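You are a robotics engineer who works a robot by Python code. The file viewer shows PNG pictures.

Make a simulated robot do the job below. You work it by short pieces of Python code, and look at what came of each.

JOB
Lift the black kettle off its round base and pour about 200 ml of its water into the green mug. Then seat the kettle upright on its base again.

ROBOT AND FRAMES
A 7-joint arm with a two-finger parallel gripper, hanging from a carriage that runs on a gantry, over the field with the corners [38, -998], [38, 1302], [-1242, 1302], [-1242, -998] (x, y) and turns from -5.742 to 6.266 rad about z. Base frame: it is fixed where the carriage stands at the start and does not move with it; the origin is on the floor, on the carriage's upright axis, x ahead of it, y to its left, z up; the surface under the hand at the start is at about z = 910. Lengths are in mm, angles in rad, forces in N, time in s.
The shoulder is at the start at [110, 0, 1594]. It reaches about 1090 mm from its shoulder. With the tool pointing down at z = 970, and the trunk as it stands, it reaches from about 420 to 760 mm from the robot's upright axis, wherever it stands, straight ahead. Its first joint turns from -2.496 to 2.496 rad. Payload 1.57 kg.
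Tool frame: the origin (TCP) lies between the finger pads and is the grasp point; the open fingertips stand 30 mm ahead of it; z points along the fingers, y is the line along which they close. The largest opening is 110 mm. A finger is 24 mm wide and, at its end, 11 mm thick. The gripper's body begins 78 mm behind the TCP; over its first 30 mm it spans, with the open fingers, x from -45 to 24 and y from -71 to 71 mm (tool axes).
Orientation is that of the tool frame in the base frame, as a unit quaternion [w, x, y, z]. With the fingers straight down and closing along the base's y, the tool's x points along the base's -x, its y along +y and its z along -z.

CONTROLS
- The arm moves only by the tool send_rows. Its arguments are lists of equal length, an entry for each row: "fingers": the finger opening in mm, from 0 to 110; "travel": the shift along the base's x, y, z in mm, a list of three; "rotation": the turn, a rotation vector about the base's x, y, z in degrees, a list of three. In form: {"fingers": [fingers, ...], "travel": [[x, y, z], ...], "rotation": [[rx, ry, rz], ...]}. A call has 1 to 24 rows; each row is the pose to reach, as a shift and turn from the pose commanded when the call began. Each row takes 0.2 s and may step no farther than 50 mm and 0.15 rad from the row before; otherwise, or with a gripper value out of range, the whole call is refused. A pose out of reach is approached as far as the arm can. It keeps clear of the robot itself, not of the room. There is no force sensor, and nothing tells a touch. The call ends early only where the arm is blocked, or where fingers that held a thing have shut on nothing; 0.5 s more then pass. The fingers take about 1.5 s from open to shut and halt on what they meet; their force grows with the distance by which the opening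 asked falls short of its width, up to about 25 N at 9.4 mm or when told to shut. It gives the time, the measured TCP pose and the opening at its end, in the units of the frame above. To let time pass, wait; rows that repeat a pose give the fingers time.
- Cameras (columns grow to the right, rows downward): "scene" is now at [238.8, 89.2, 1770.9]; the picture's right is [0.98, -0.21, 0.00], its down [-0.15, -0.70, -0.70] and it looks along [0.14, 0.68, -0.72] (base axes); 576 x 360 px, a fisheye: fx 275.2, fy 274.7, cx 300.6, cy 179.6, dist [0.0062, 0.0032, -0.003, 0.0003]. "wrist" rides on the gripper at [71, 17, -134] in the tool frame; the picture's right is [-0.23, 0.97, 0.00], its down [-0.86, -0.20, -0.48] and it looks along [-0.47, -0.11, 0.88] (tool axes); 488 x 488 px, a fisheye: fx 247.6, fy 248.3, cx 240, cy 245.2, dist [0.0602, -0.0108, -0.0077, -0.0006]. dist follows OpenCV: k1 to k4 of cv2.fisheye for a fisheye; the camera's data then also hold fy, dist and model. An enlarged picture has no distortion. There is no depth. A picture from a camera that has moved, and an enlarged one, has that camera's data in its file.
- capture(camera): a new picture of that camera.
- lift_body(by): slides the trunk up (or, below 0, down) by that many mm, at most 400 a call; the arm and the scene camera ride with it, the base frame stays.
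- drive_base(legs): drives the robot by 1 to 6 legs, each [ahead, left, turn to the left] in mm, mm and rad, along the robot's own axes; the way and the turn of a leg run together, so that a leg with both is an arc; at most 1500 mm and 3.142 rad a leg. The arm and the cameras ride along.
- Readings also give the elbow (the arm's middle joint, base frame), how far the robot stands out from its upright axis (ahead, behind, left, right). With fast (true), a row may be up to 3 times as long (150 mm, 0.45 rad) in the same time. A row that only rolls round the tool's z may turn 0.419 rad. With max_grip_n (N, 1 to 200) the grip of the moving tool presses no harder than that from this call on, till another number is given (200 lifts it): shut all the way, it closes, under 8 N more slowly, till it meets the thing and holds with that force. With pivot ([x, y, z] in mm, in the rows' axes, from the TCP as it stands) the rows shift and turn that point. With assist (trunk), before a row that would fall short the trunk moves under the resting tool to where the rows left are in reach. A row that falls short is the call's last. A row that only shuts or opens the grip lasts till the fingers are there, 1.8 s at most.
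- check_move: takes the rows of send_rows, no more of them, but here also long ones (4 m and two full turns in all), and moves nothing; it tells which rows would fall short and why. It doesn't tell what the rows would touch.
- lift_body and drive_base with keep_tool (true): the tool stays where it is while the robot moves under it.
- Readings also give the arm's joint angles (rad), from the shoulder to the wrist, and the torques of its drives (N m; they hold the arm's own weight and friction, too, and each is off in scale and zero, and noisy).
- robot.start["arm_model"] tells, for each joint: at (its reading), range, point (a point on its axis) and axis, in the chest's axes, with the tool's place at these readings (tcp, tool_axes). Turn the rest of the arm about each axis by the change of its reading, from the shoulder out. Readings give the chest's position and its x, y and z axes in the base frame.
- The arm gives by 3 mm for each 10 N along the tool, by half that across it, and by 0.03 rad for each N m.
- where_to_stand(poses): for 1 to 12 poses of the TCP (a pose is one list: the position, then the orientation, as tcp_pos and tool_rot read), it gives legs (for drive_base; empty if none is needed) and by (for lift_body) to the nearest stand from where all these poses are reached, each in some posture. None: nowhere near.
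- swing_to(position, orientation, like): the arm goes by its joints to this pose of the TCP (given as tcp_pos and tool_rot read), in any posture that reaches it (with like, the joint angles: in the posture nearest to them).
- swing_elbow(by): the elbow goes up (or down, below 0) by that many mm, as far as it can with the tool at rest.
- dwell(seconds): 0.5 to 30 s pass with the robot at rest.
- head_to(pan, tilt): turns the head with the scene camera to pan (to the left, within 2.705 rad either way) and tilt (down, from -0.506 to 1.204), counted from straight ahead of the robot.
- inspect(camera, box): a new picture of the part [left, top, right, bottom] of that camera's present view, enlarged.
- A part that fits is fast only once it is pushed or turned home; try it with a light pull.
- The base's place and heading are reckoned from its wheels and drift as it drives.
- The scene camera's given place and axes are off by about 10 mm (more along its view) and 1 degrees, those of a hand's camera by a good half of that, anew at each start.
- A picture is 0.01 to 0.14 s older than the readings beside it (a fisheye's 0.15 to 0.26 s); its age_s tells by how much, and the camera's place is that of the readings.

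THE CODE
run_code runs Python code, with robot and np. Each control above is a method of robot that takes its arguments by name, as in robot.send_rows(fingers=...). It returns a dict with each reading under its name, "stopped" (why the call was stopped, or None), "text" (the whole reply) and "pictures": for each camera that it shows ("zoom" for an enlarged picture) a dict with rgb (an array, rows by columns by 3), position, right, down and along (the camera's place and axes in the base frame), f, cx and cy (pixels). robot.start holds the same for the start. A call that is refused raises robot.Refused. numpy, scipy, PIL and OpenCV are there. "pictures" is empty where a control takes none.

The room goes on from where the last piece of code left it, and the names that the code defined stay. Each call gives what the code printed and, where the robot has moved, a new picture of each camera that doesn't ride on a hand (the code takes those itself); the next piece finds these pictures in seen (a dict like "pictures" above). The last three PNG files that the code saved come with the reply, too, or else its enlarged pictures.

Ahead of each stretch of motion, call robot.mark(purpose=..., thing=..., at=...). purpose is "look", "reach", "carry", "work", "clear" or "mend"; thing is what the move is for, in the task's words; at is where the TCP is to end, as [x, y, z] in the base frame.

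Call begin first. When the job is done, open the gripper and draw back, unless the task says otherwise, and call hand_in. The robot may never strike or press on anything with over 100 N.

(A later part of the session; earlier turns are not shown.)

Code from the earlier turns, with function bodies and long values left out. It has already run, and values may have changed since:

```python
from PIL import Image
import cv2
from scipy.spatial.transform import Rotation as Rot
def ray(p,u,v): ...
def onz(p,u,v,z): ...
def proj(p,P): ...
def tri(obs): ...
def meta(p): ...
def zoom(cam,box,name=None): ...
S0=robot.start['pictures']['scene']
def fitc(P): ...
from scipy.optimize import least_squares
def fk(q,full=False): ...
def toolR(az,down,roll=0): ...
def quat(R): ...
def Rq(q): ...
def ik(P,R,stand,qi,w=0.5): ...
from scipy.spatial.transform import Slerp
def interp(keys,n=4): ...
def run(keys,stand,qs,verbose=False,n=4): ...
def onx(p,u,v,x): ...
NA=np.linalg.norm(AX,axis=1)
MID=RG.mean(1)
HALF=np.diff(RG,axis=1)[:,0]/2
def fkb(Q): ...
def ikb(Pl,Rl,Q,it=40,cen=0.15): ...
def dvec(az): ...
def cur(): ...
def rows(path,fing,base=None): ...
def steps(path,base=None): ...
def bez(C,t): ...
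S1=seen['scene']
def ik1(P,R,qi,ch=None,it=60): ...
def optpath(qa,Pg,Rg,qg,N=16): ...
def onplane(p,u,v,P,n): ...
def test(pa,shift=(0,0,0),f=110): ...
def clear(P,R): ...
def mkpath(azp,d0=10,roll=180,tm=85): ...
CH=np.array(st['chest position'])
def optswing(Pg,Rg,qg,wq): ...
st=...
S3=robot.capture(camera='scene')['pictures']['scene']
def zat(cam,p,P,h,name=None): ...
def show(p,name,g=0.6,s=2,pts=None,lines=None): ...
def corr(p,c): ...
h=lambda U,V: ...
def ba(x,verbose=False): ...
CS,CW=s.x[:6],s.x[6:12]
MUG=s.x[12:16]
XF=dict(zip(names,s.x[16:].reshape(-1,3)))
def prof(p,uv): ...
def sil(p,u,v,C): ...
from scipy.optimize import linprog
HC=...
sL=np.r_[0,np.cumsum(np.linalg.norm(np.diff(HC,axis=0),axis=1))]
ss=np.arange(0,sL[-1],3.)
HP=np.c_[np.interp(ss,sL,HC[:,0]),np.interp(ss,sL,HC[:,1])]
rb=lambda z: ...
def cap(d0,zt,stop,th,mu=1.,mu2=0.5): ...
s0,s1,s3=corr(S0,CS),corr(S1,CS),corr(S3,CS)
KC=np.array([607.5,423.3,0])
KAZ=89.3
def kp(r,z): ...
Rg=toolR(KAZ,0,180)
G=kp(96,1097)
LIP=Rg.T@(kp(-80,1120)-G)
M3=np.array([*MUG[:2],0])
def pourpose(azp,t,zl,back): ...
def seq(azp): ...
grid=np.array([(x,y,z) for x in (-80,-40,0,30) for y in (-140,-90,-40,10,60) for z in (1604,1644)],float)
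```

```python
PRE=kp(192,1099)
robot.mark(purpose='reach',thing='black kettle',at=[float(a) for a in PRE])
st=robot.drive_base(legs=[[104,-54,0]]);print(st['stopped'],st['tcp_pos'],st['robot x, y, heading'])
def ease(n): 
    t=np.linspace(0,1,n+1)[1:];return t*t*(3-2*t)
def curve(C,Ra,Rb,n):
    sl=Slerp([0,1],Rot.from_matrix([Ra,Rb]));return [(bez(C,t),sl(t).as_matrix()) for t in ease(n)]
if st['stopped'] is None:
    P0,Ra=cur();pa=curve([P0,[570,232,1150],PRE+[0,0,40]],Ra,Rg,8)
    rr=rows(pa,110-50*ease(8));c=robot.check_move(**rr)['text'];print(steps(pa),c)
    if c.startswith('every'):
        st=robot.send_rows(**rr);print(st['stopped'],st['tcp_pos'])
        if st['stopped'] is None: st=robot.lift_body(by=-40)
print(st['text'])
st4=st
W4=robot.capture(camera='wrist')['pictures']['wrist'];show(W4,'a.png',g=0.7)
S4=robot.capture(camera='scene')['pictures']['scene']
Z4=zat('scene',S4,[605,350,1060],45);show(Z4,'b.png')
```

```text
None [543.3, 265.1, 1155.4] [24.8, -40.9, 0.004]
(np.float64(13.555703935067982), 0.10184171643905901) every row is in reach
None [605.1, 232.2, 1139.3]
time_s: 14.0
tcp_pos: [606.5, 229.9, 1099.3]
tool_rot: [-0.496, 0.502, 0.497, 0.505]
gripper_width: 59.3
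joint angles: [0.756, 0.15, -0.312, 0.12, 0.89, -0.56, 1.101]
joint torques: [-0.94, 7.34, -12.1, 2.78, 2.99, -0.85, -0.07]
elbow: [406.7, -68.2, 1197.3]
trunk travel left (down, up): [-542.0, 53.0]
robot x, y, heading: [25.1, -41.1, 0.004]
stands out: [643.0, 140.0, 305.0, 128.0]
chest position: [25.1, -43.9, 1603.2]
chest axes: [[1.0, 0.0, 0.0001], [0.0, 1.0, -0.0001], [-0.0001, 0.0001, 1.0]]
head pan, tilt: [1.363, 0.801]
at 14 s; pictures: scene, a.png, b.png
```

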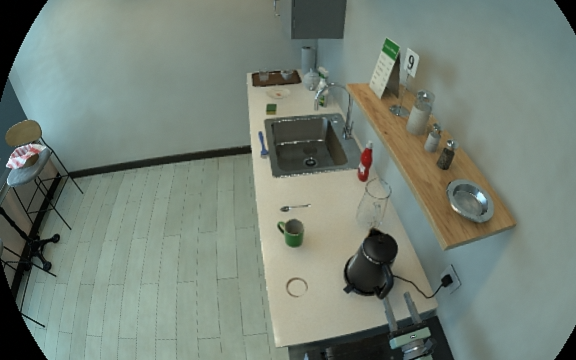

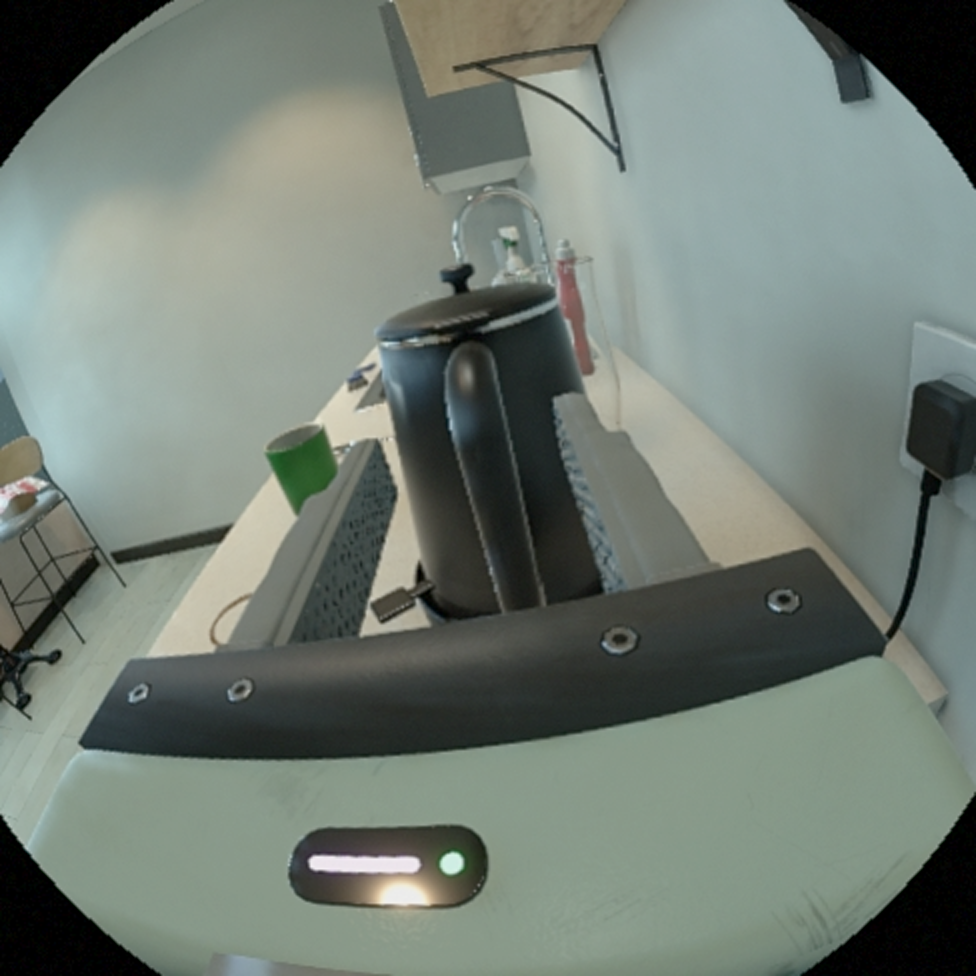

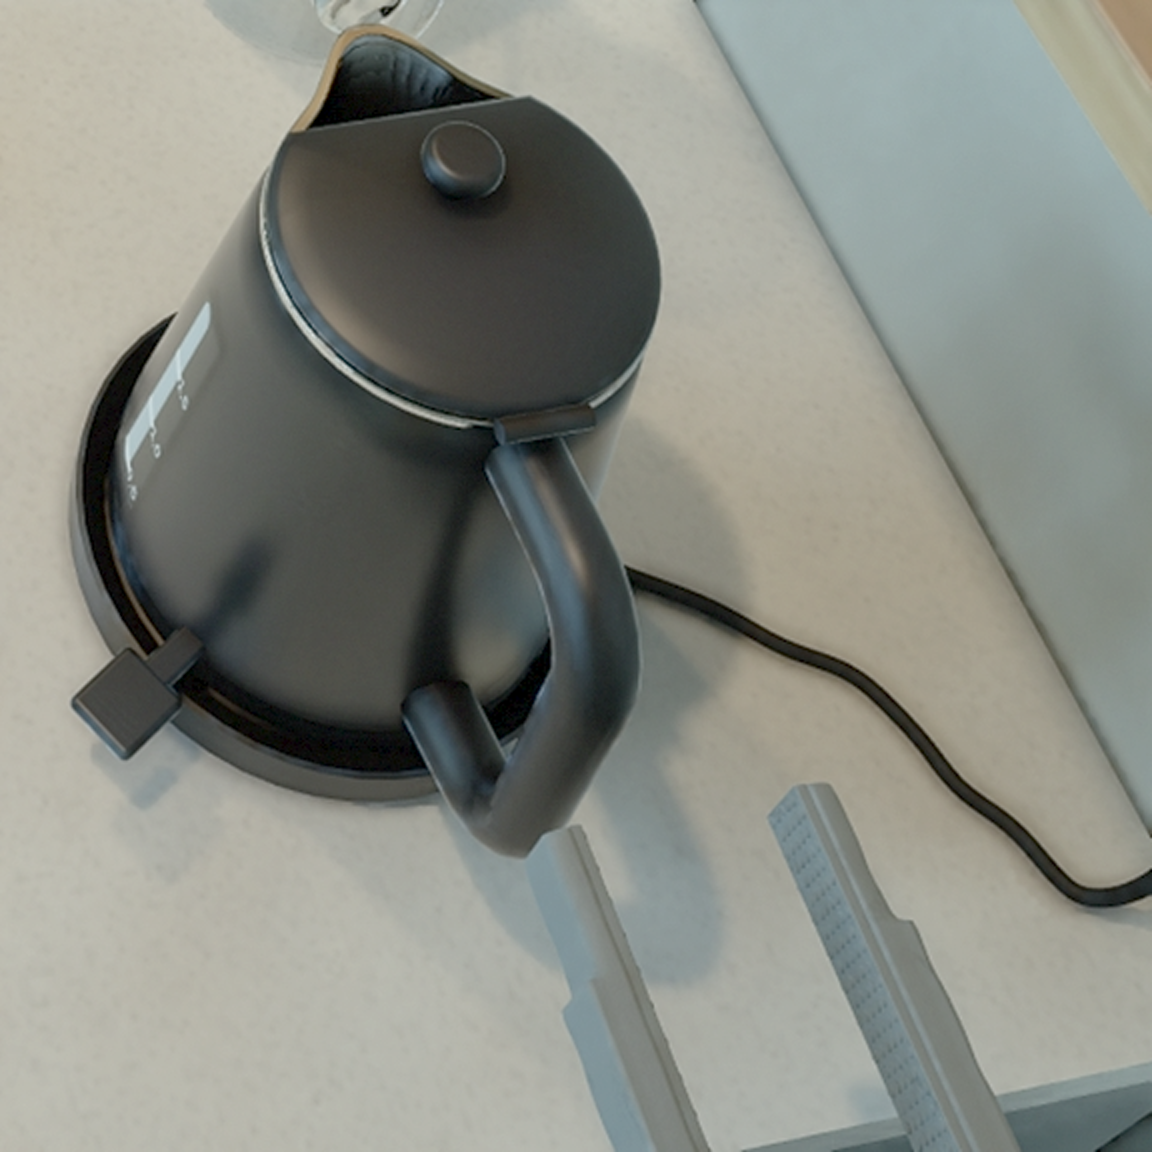

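```python
W4k=zoom('wrist',[170,115,320,265])
def circ(C,r,z,n=72): return np.array([[C[0]+r*np.cos(a),C[1]+r*np.sin(a),z] for a in np.linspace(0,2*np.pi,n)])
def kmodel():
    n=dvec(KAZ+90);H=np.array([kp(r,z) for r,z in HC])
    return [circ(KC,59.4,1122),circ(kp(-12,0),12.5,1146.4),H,H+11*n,H-11*n,np.array([kp(62,1124)+15*n,kp(62,1124)-15*n]),np.array([kp(-42.5,1124)+41*n,kp(-80,1120),kp(-42.5,1124)-41*n]),np.array([XF['m05'],XF['mtop']]),circ(KC,80,930)]
def fmodel(s):
    P,R=np.array(s['tcp_pos']),Rq(s['tool_rot']);w=s['gripper_width']/2
    return [np.array([P+R@[x,y*w,z] for x,z in [(12,-30),(12,30),(-12,30),(-12,-30)]]) for y in (-1,1)]
show(corr(W4k,CW),'a.png',g=0.7)
show(corr(W4k,CW),'b.png',g=0.7,lines=kmodel()+fmodel(st))
show(corr(Z4,CS),'c.png',lines=kmodel()+fmodel(st)+[circ(KC,90.3,910)])
```

```text
at 14 s; pictures: a.png, b.png, c.png
```

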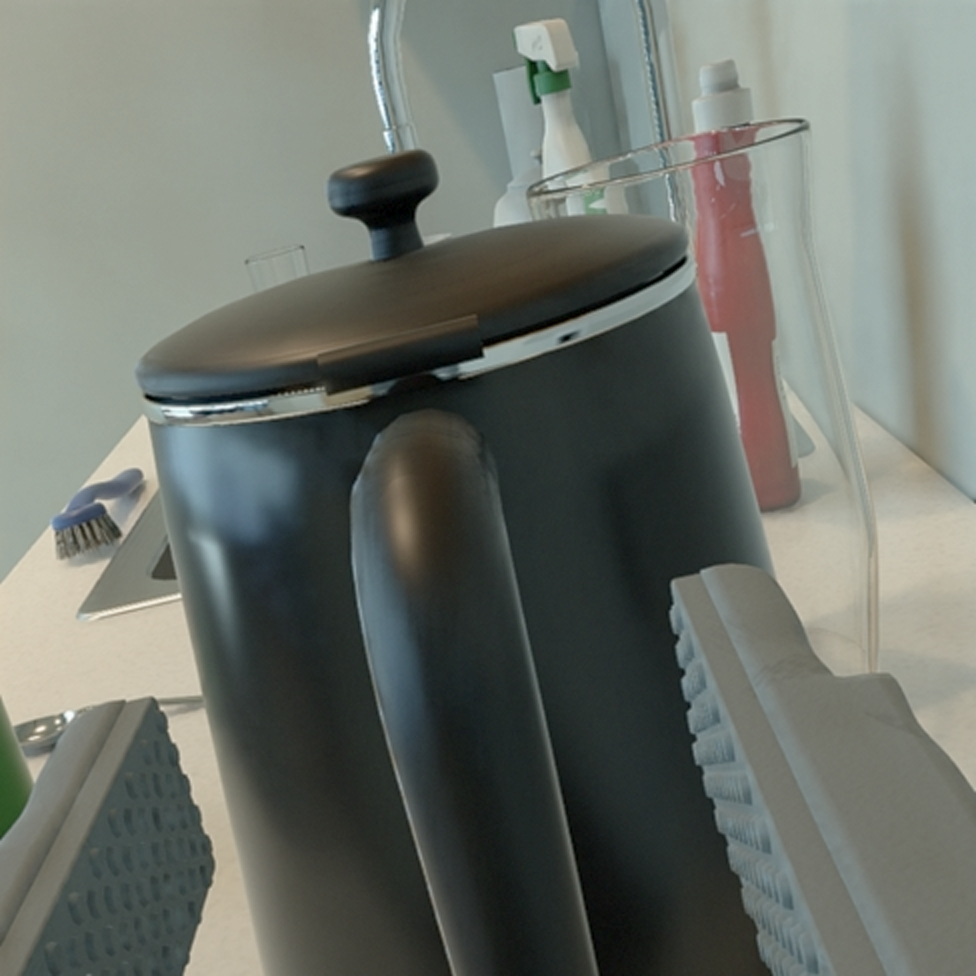

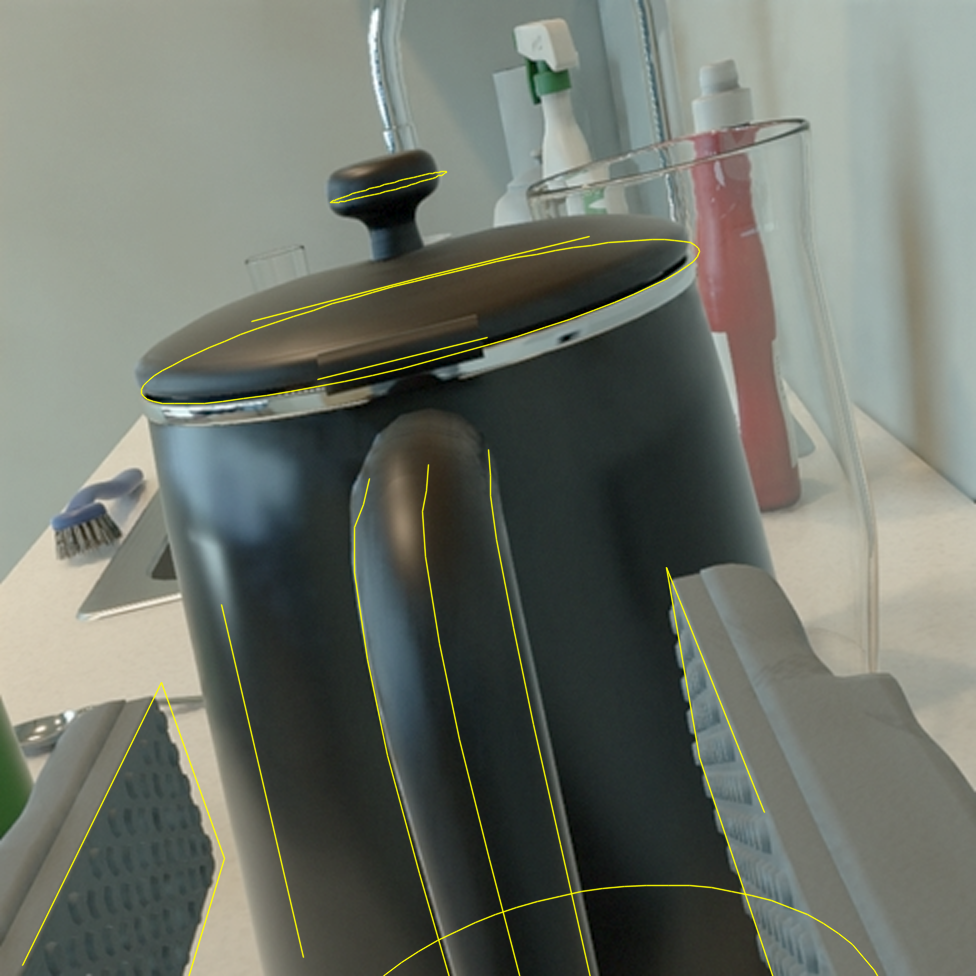

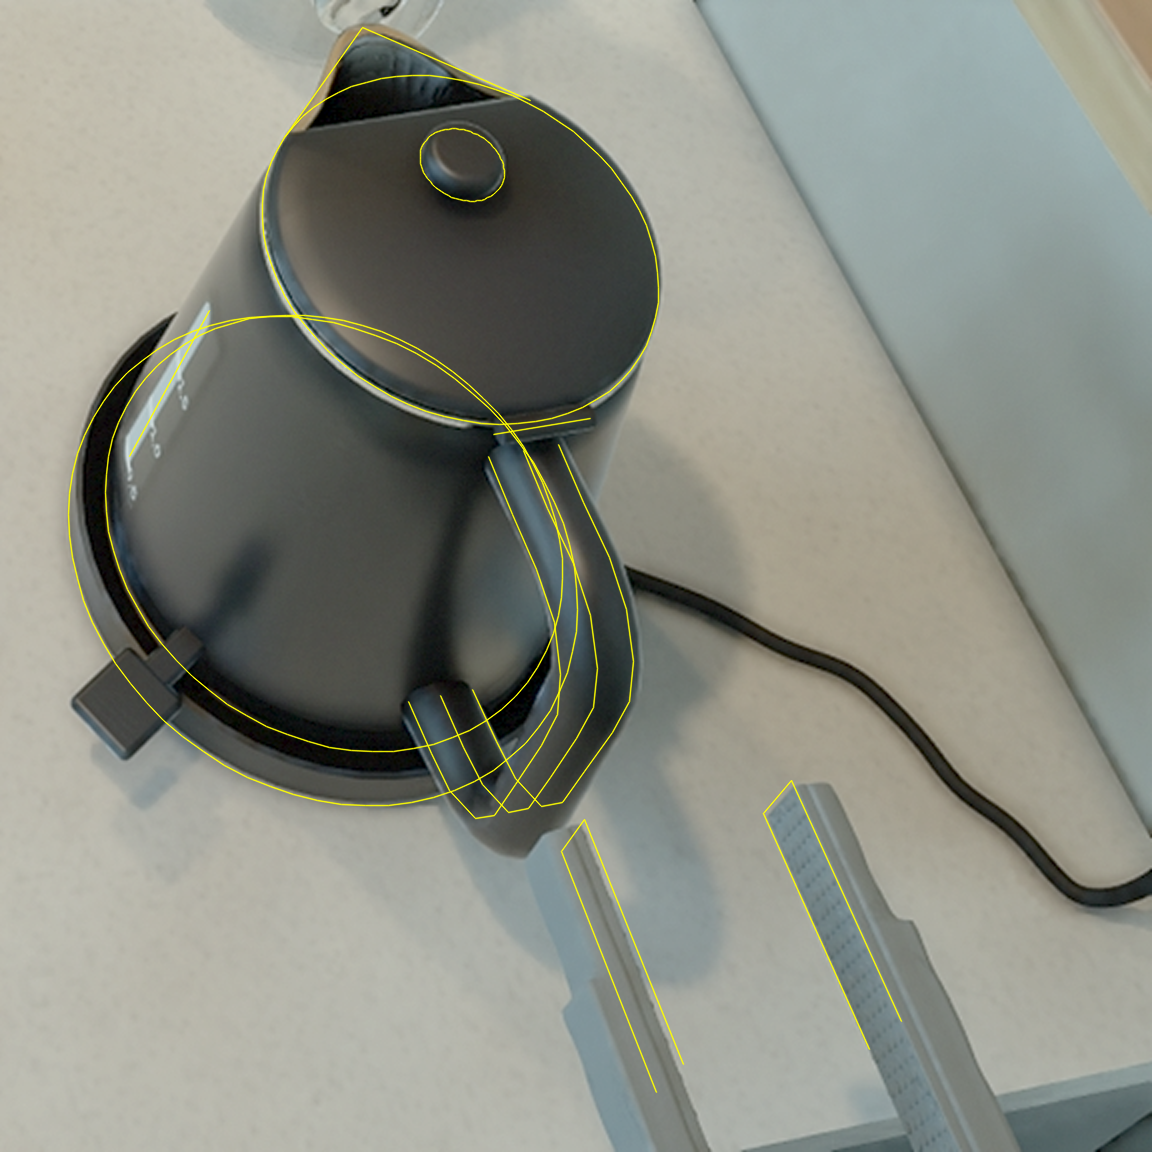

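```python
G=kp(92,1098.5)+[-0.6,0.3,0]
robot.mark(purpose='reach',thing='black kettle',at=[float(a) for a in G])
P0,Ra=cur();pa=curve([P0,G],Ra,Rg,7)
st=robot.send_rows(**rows(pa,60-24*ease(7)));print(st['text'],G)
st5=st
W5k=zoom('wrist',[120,85,360,325]);show(corr(W5k,CW),'a.png',g=0.6,lines=kmodel()+fmodel(st))
Z5=zat('scene',S4,[607,345,1095],22);show(corr(Z5,CS),'b.png',lines=kmodel()[:1]+fmodel(st)+[circ(KC,61.7,1087)])
```

```text
time_s: 15.8
tcp_pos: [603.5, 331.9, 1098.4]
tool_rot: [-0.5, 0.504, 0.497, 0.5]
gripper_width: 37.3
joint angles: [0.557, 0.204, -0.321, 0.038, 1.077, -0.456, 0.972]
joint torques: [0.28, 10.05, -12.15, 2.27, 2.42, -0.95, -0.01]
elbow: [433.0, -21.9, 1215.7]
joints allow a turn about the tool's z of: [2.618, -4.014]
trunk travel left (down, up): [-542.0, 53.0]
robot x, y, heading: [25.1, -41.2, 0.004]
stands out: [644.0, 140.0, 407.0, 126.0]
chest position: [25.0, -43.8, 1603.2]
chest axes: [[1.0, 0.0, 0.0], [0.0, 1.0, 0.0], [0.0, 0.0, 1.0]]
head pan, tilt: [1.363, 0.801] [ 605.776  331.607 1098.5  ]
at 16 s; pictures: scene, a.png, b.png
```

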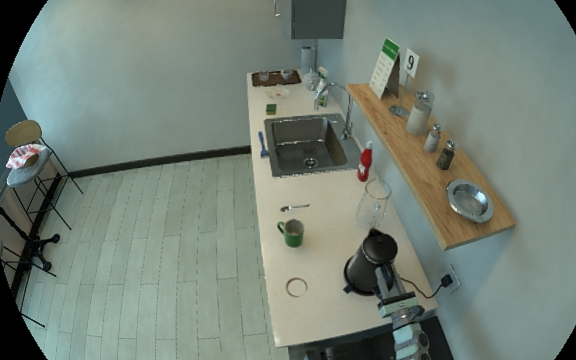

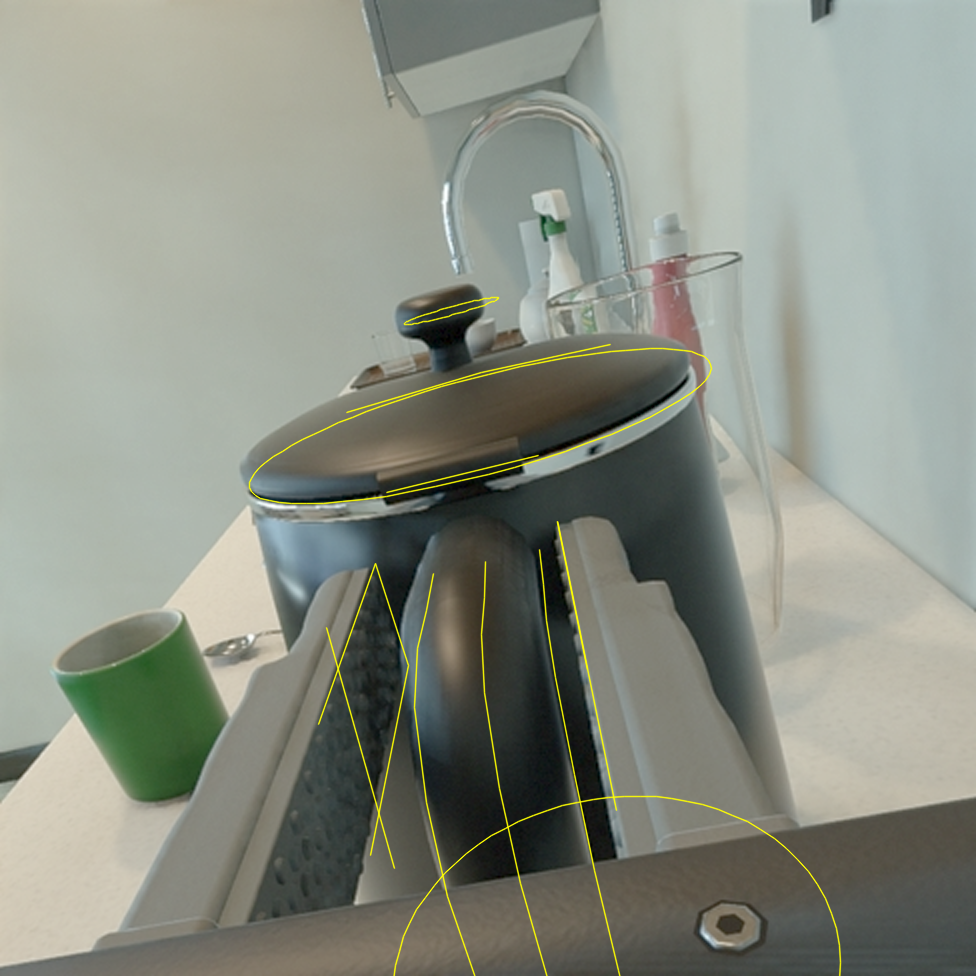

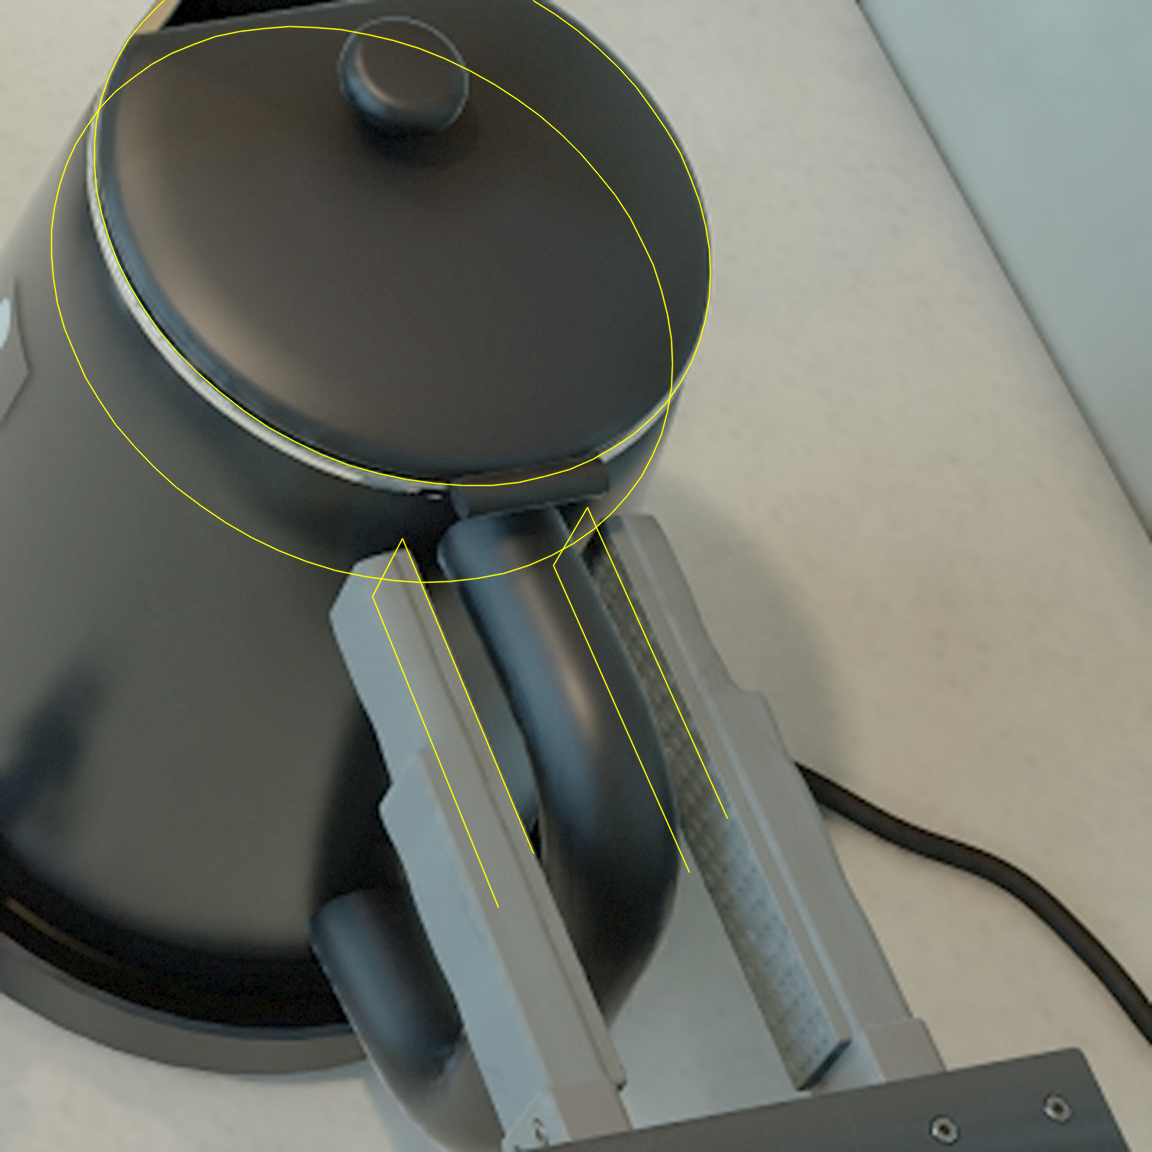

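```python
st=robot.send_rows(fingers=[30,0],travel=[[1,1.2,0]]*2,rotation=[[0,0,0]]*2);print(st['text'])
stG=st
W6k=zoom('wrist',[120,85,360,325])
Z6=zat('scene',S4,[605,400,1030],45)
robot.mark(purpose='carry',thing='black kettle',at=[float(a) for a in G+[0,0,30]])
st=robot.send_rows(fingers=[0]*5,travel=[[0,0,float(30*t)] for t in ease(5)],rotation=[[0,0,0]]*5);print(st['text'])
W7k=zoom('wrist',[120,85,360,325])
Z7=zat('scene',S4,[605,400,1030],45)
def pair(a,b,name,g=0.6,s=1.5):
    im=np.hstack([a['rgb'],b['rgb']]);im=(255*(im/255.)**g).astype(np.uint8);Image.fromarray(cv2.resize(im,None,fx=s,fy=s,interpolation=cv2.INTER_CUBIC)).save(name)
pair(W6k,W7k,'a.png');pair(Z6,Z7,'b.png')
```

```text
time_s: 16.6
tcp_pos: [606.3, 333.0, 1098.1]
tool_rot: [-0.499, 0.504, 0.497, 0.5]
gripper_width: 23.5
joint angles: [0.536, 0.208, -0.314, 0.038, 1.096, -0.456, 0.967]
joint torques: [-0.06, 9.21, -13.1, 1.33, 2.37, -1.61, 0.04]
elbow: [439.1, -18.6, 1215.4]
joints allow a turn about the tool's z of: [2.618, -4.014]
trunk travel left (down, up): [-542.0, 53.0]
robot x, y, heading: [25.1, -41.2, 0.004]
stands out: [645.0, 140.0, 407.0, 125.0]
chest position: [25.1, -43.9, 1603.2]
chest axes: [[1.0, 0.0, 0.0001], [0.0, 1.0, 0.0], [-0.0001, 0.0, 1.0]]
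head pan, tilt: [1.363, 0.801]
time_s: 18.6
tcp_pos: [606.3, 332.7, 1126.9]
tool_rot: [-0.494, 0.506, 0.502, 0.498]
gripper_width: 23.5
joint angles: [0.81, 0.192, -0.438, 0.01, 0.867, -0.435, 1.012]
joint torques: [-0.45, 7.49, -32.85, 5.29, 7.38, -8.38, 0.03]
elbow: [438.2, -31.0, 1236.0]
joints allow a turn about the tool's z of: [2.618, -4.189]
trunk travel left (down, up): [-542.0, 53.0]
robot x, y, heading: [25.1, -41.2, 0.004]
stands out: [645.0, 140.0, 407.0, 143.0]
chest position: [24.5, -44.3, 1602.8]
chest axes: [[1.0, -0.0001, -0.0008], [0.0001, 1.0, -0.0006], [0.0008, 0.0006, 1.0]]
head pan, tilt: [1.363, 0.801]
at 19 s; pictures: scene, a.png, b.png
```

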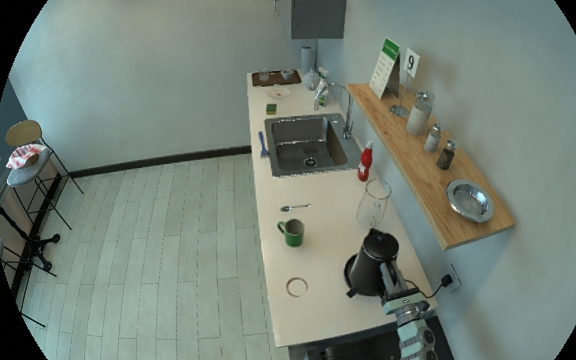

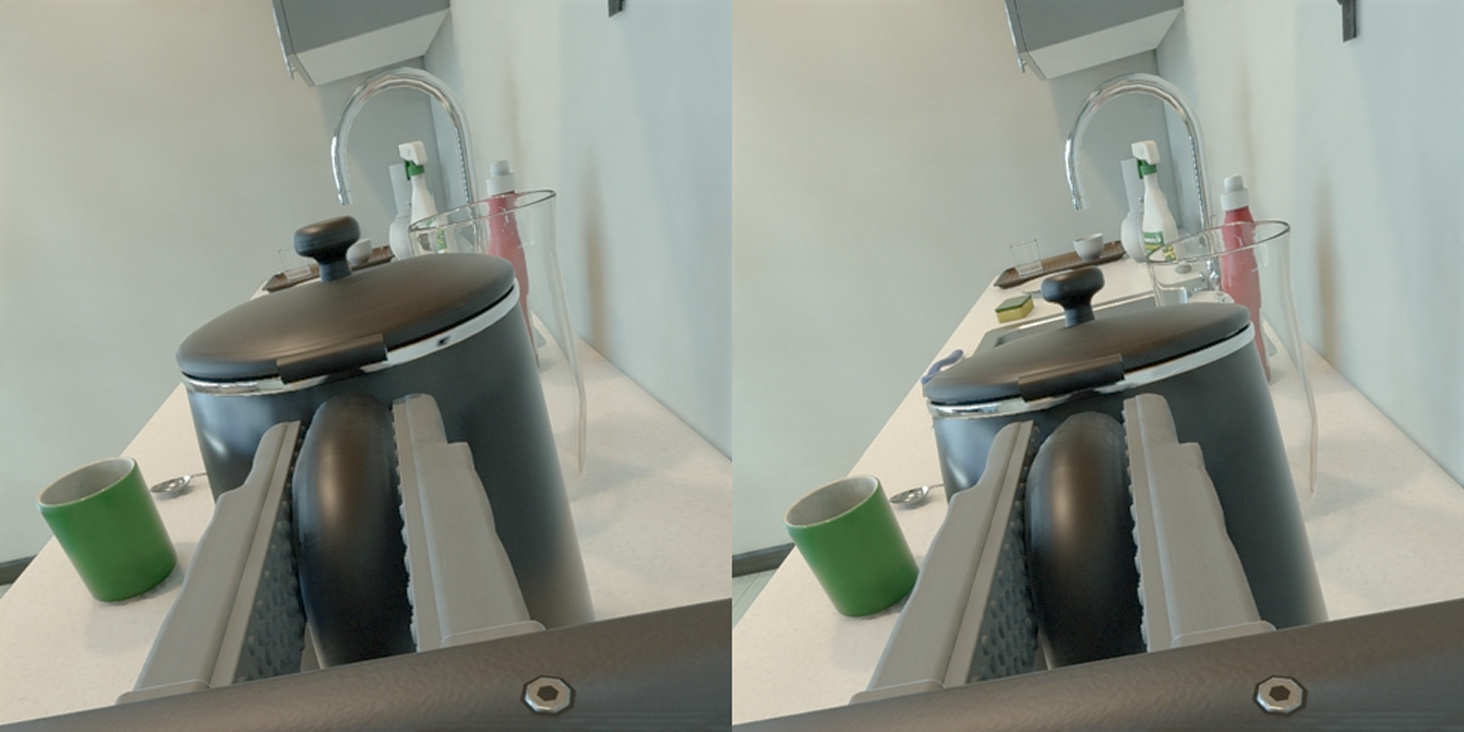

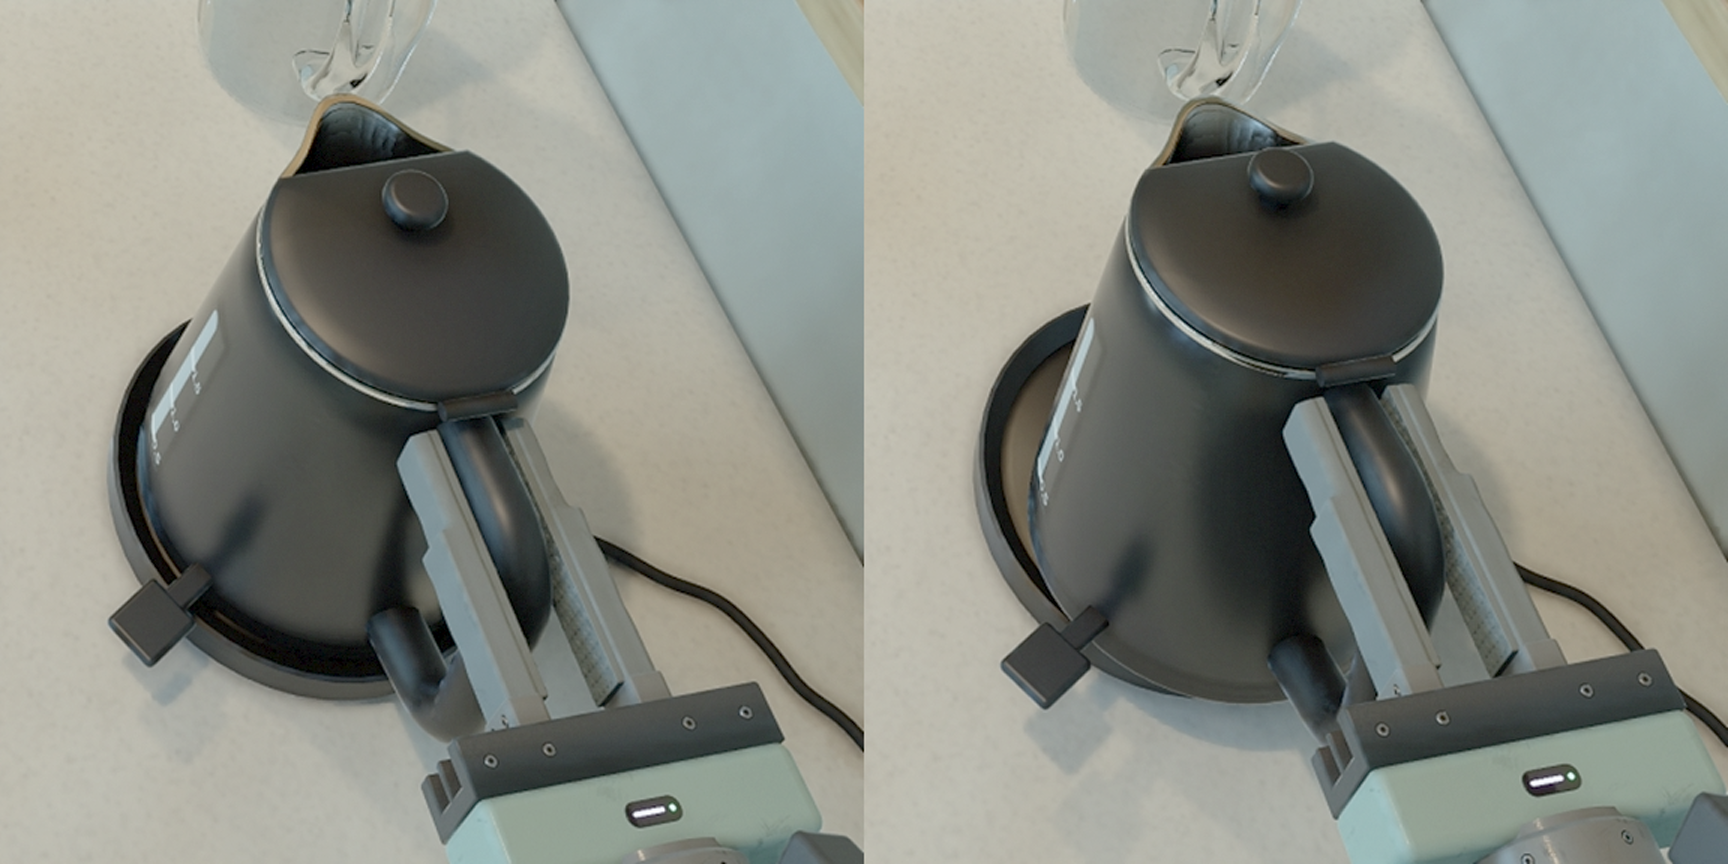

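```python
KR=np.c_[dvec(KAZ),dvec(KAZ+90),[0,0,1]]
loc=lambda X:KR.T@(np.array(X)-KC)
z6,z7,w6,w7=corr(Z6,CS),corr(Z7,CS),corr(W6k,CW),corr(W7k,CW)
g15=lambda U,V:((U+.5)/1.5-.5,(V+.5)/1.5-.5)
KF={}
for k,uv,zz in [('spout',(339,95),1120),('lidL',(281,178),1124.3),('lidR',(469,151),1124.3),('knob',(415,200),1146.6),('hingeR',(514,402),1124.1),('hingeL',(441,412),1124.1),('mtop',(215,311),1065.6),('lev',(108,621),944.4),('lev3',(151,662),944.4)]:
    KF[k]=loc(onz(z6,*g15(*uv),zz));print(k,KF[k])
def fitk(obs,x0=np.zeros(6)):
    c0=np.array([-92,0,1098.])
    def f(x):
        R=KR@Rot.from_rotvec(x[3:]).as_matrix();t=KC+KR@c0+x[:3]
        return np.concatenate([np.cross(R@(KF[k]-c0)+t-p['position'],ray(p,u,v)) for p,k,u,v in obs])
    s=least_squares(f,x0,x_scale=[1,1,1,.01,.01,.01]);R=KR@Rot.from_rotvec(s.x[3:]).as_matrix()
    return s.x,R,KC+KR@c0+s.x[:3]-R@c0,np.linalg.norm(s.fun.reshape(-1,3),axis=1)
obs=[(z7,k,*g15(U-864,V)) for k,(U,V) in dict(spout=(1205,97),lidL=(1143,171),lidR=(1333,141),knob=(1281,177),hingeR=(1393,364),hingeL=(1320,376),mtop=(1092,318),lev=(1001,662),lev3=(1047,705)).items()]
obs+=[(w7,k,*g15(U-732,V)) for k,(U,V) in dict(knob=(1072,285),hingeR=(1123,366),hingeL=(1021,389)).items()]
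x,Rk,tk,e=fitk(obs);print(x[:3],np.degrees(x[3:]),e)
for zb in (922,926,930): print('bottom front/back',Rk@[79,0,zb]+tk,Rk@[-79,0,zb]+tk)
def jz(s,X):
    q=np.array(s['joint angles']);P,R,J,_=fkb(q[None]);r=np.array(X)-np.array(s['tcp_pos'])
    return (J[0,:3]+np.cross(J[0,3:].T/300,r).T)[2]/1000
cg=Rk@[0,0,985]+tk
print(jz(st,cg),np.array(st['joint torques'])-(np.array(stG['joint torques'])+st5['joint torques'])/2)
```

```text
spout [  79.932   -0.51  1120.   ]
lidL [  43.266   38.975 1124.3  ]
lidR [  42.769  -41.182 1124.3  ]
knob [  12.628   -0.049 1146.6  ]
hingeR [ -62.657  -13.91  1124.1  ]
hingeL [ -61.851   14.546 1124.1  ]
mtop [  20.654   63.95  1065.6  ]
lev [-50.638 114.252 944.4  ]
lev3 [-70.178 101.263 944.4  ]
[-0.238 -1.661 26.453] [-0.364  9.247  0.197] [1.172 1.346 0.619 0.878 1.234 1.197 0.744 0.947 0.478 1.379 0.746 0.103]
bottom front/back [608.519 470.123 923.263] [607.073 314.184 948.654]
bottom front/back [608.5   470.766 927.211] [607.055 314.827 952.602]
bottom front/back [608.482 471.409 931.159] [607.036 315.47  956.55 ]
[ 0.    -0.221 -1.037  0.233  0.304 -0.481 -0.001] [ -0.56   -2.14  -20.225   3.49    4.985  -7.1     0.015]
at 19 s; pictures: none, as the robot has not moved
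```

```python
robot.mark(purpose='carry',thing='black kettle',at=[606,345,1162])
st=robot.send_rows(fingers=[0]*5,travel=[[0,float(12*t),float(35*t)] for t in ease(5)],rotation=[[0,0,0]]*5);print(st['text'])
W8k=zoom('wrist',[120,85,360,325])
Z8=zat('scene',S4,[605,400,1030],45)
pair(W7k,W8k,'a.png');pair(Z7,Z8,'b.png')
```

```text
time_s: 20.7
tcp_pos: [604.7, 346.0, 1164.7]
tool_rot: [-0.496, 0.507, 0.499, 0.497]
gripper_width: 24.0
joint angles: [0.958, 0.213, -0.525, -0.047, 0.866, -0.391, 1.005]
joint torques: [-0.27, 1.44, -32.8, 7.04, 7.06, -8.64, -0.03]
elbow: [445.3, -38.9, 1268.7]
joints allow a turn about the tool's z of: [2.618, -4.363]
trunk travel left (down, up): [-542.0, 53.0]
robot x, y, heading: [25.1, -41.1, 0.004]
stands out: [644.0, 140.0, 420.0, 160.0]
chest position: [24.5, -44.3, 1602.8]
chest axes: [[1.0, 0.0, -0.0009], [0.0, 1.0, -0.0005], [0.0009, 0.0005, 1.0]]
head pan, tilt: [1.363, 0.801]
at 21 s; pictures: scene, a.png, b.png
```

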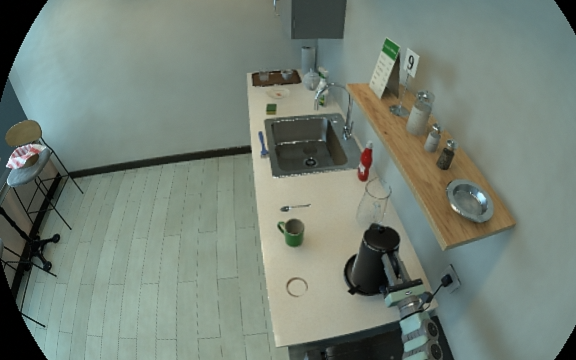

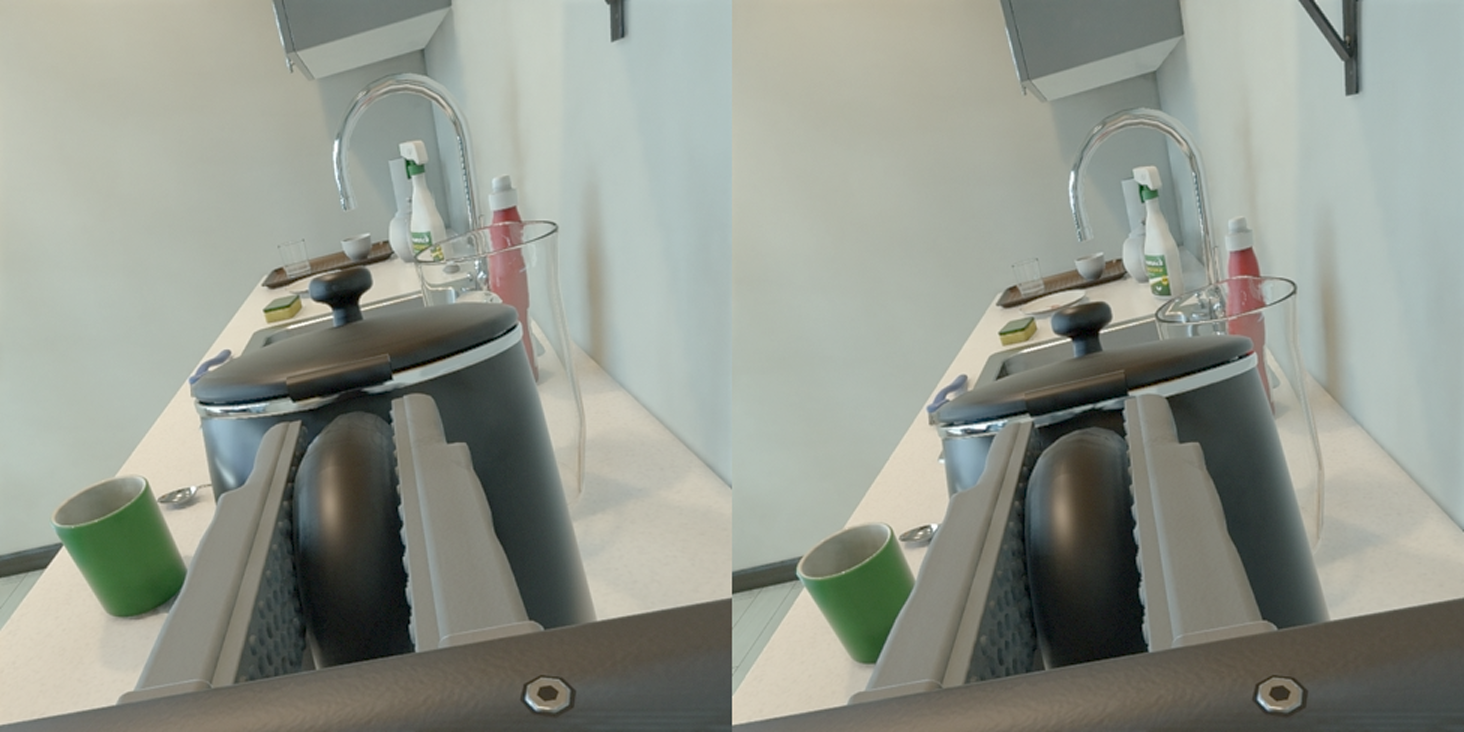

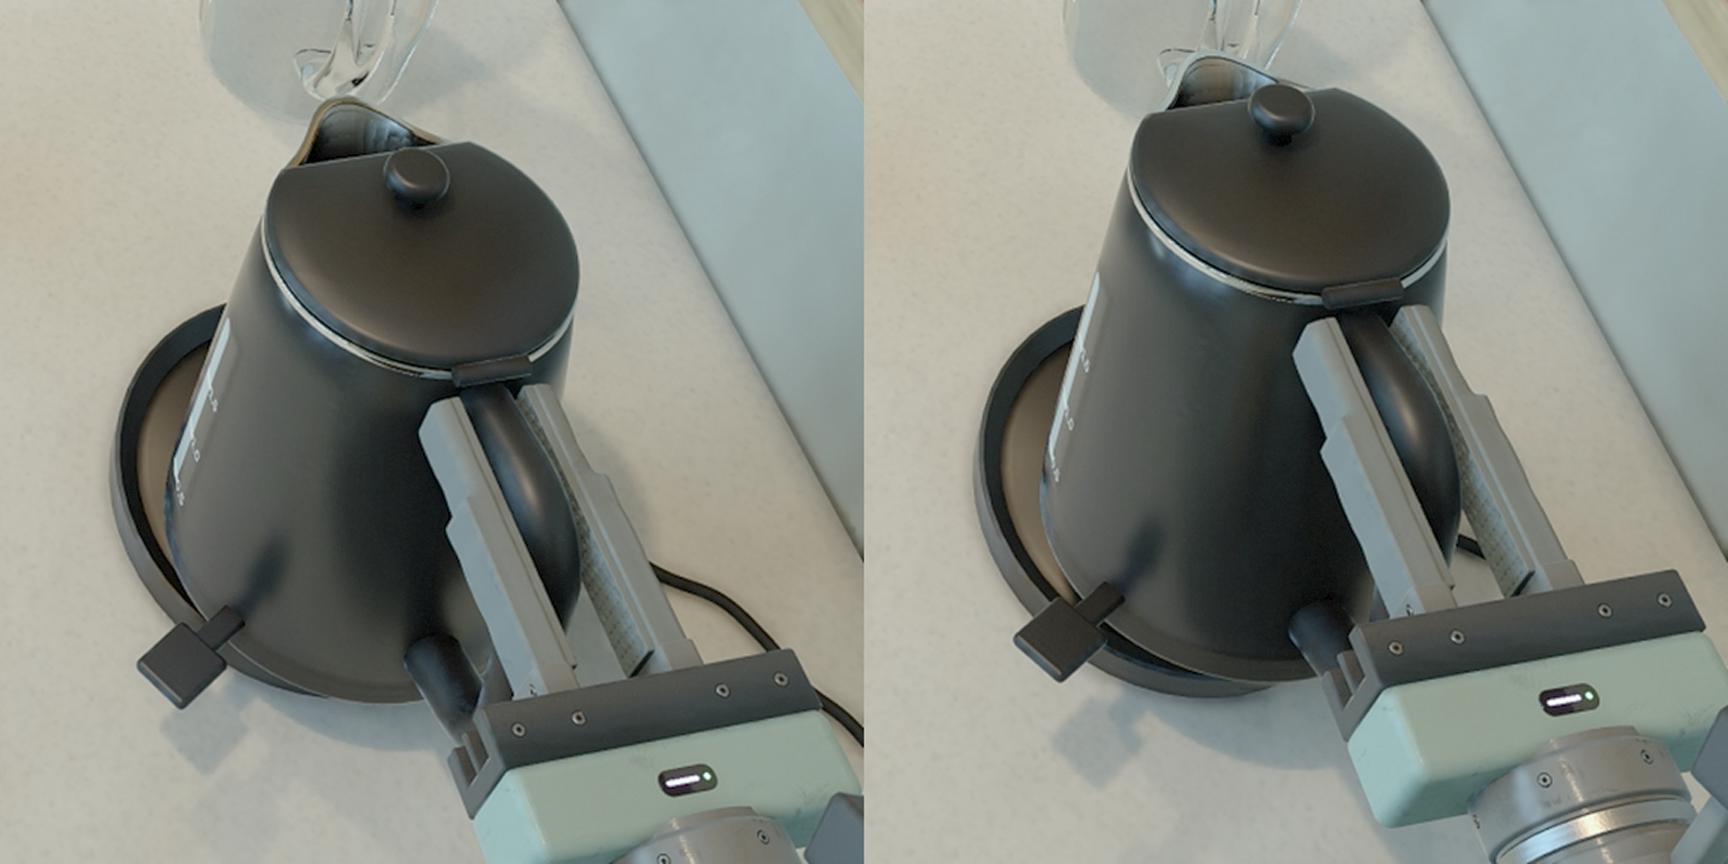

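```python
z8,w8=corr(Z8,CS),corr(W8k,CW)
obs=[(z8,k,*g15(U-864,V)) for k,(U,V) in dict(spout=(1206,53),lidL=(1147,114),lidR=(1336,88),knob=(1281,111),hingeR=(1401,286),hingeL=(1326,297),mtop=(1097,273),lev=(1013,638),lev3=(1061,681)).items()]
obs+=[(w8,k,*g15(U-732,V)) for k,(U,V) in dict(knob=(1082,319),hingeR=(1126,382),hingeL=(1028,405)).items()]
x,Rk,tk,e=fitk(obs);print(x[:3],np.degrees(x[3:]),e)
print('bottom front/back',Rk@[79,0,926]+tk,Rk@[-79,0,926]+tk)
cg=Rk@[0,0,985]+tk
print(jz(st,cg),np.array(st['joint torques'])-(np.array(stG['joint torques'])+st5['joint torques'])/2)
P,R=cur();print('handle in tool',[np.round((R.T@(Rk@[-r,0,z]+tk-P))[[2,0]]) for r,z in HC])
W9k=zoom('wrist',[120,85,360,325])
def shift(a,b,box):
    l,t,r,bt=box;A=cv2.cvtColor(a['rgb'],cv2.COLOR_RGB2GRAY).astype(np.float32);B=cv2.cvtColor(b['rgb'],cv2.COLOR_RGB2GRAY).astype(np.float32)
    m=cv2.matchTemplate(B,A[t:bt,l:r],cv2.TM_CCOEFF_NORMED);_,mx,_,(u,v)=cv2.minMaxLoc(m);return u-l,v-t,round(mx,2)
print(shift(W8k,W9k,(208,196,258,240)))
```

```text
[-1.008 10.294 62.51 ] [ 0.054 15.378 -0.263] [0.981 0.304 0.75  0.843 1.26  1.155 0.643 1.26  0.71  1.553 0.995 0.44 ]
bottom front/back [607.312 460.85  949.321] [604.755 308.528 991.221]
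[ 0.    -0.468 -0.972  0.275  0.279 -0.467 -0.001] [ -0.38   -8.19  -20.175   5.24    4.665  -7.36   -0.045]
handle in tool [array([28., -6.]), array([11., -1.]), array([-5.,  4.]), array([-20.,   5.]), array([-33.,  -2.]), array([-42., -13.]), array([-48., -32.]), array([-55., -61.]), array([-62., -85.]), array([ -61., -103.]), array([ -52., -118.]), array([ -40., -125.]), array([ -23., -133.])]
(0, 0, 1.0)
at 21 s; pictures: 087_zoom.png
```

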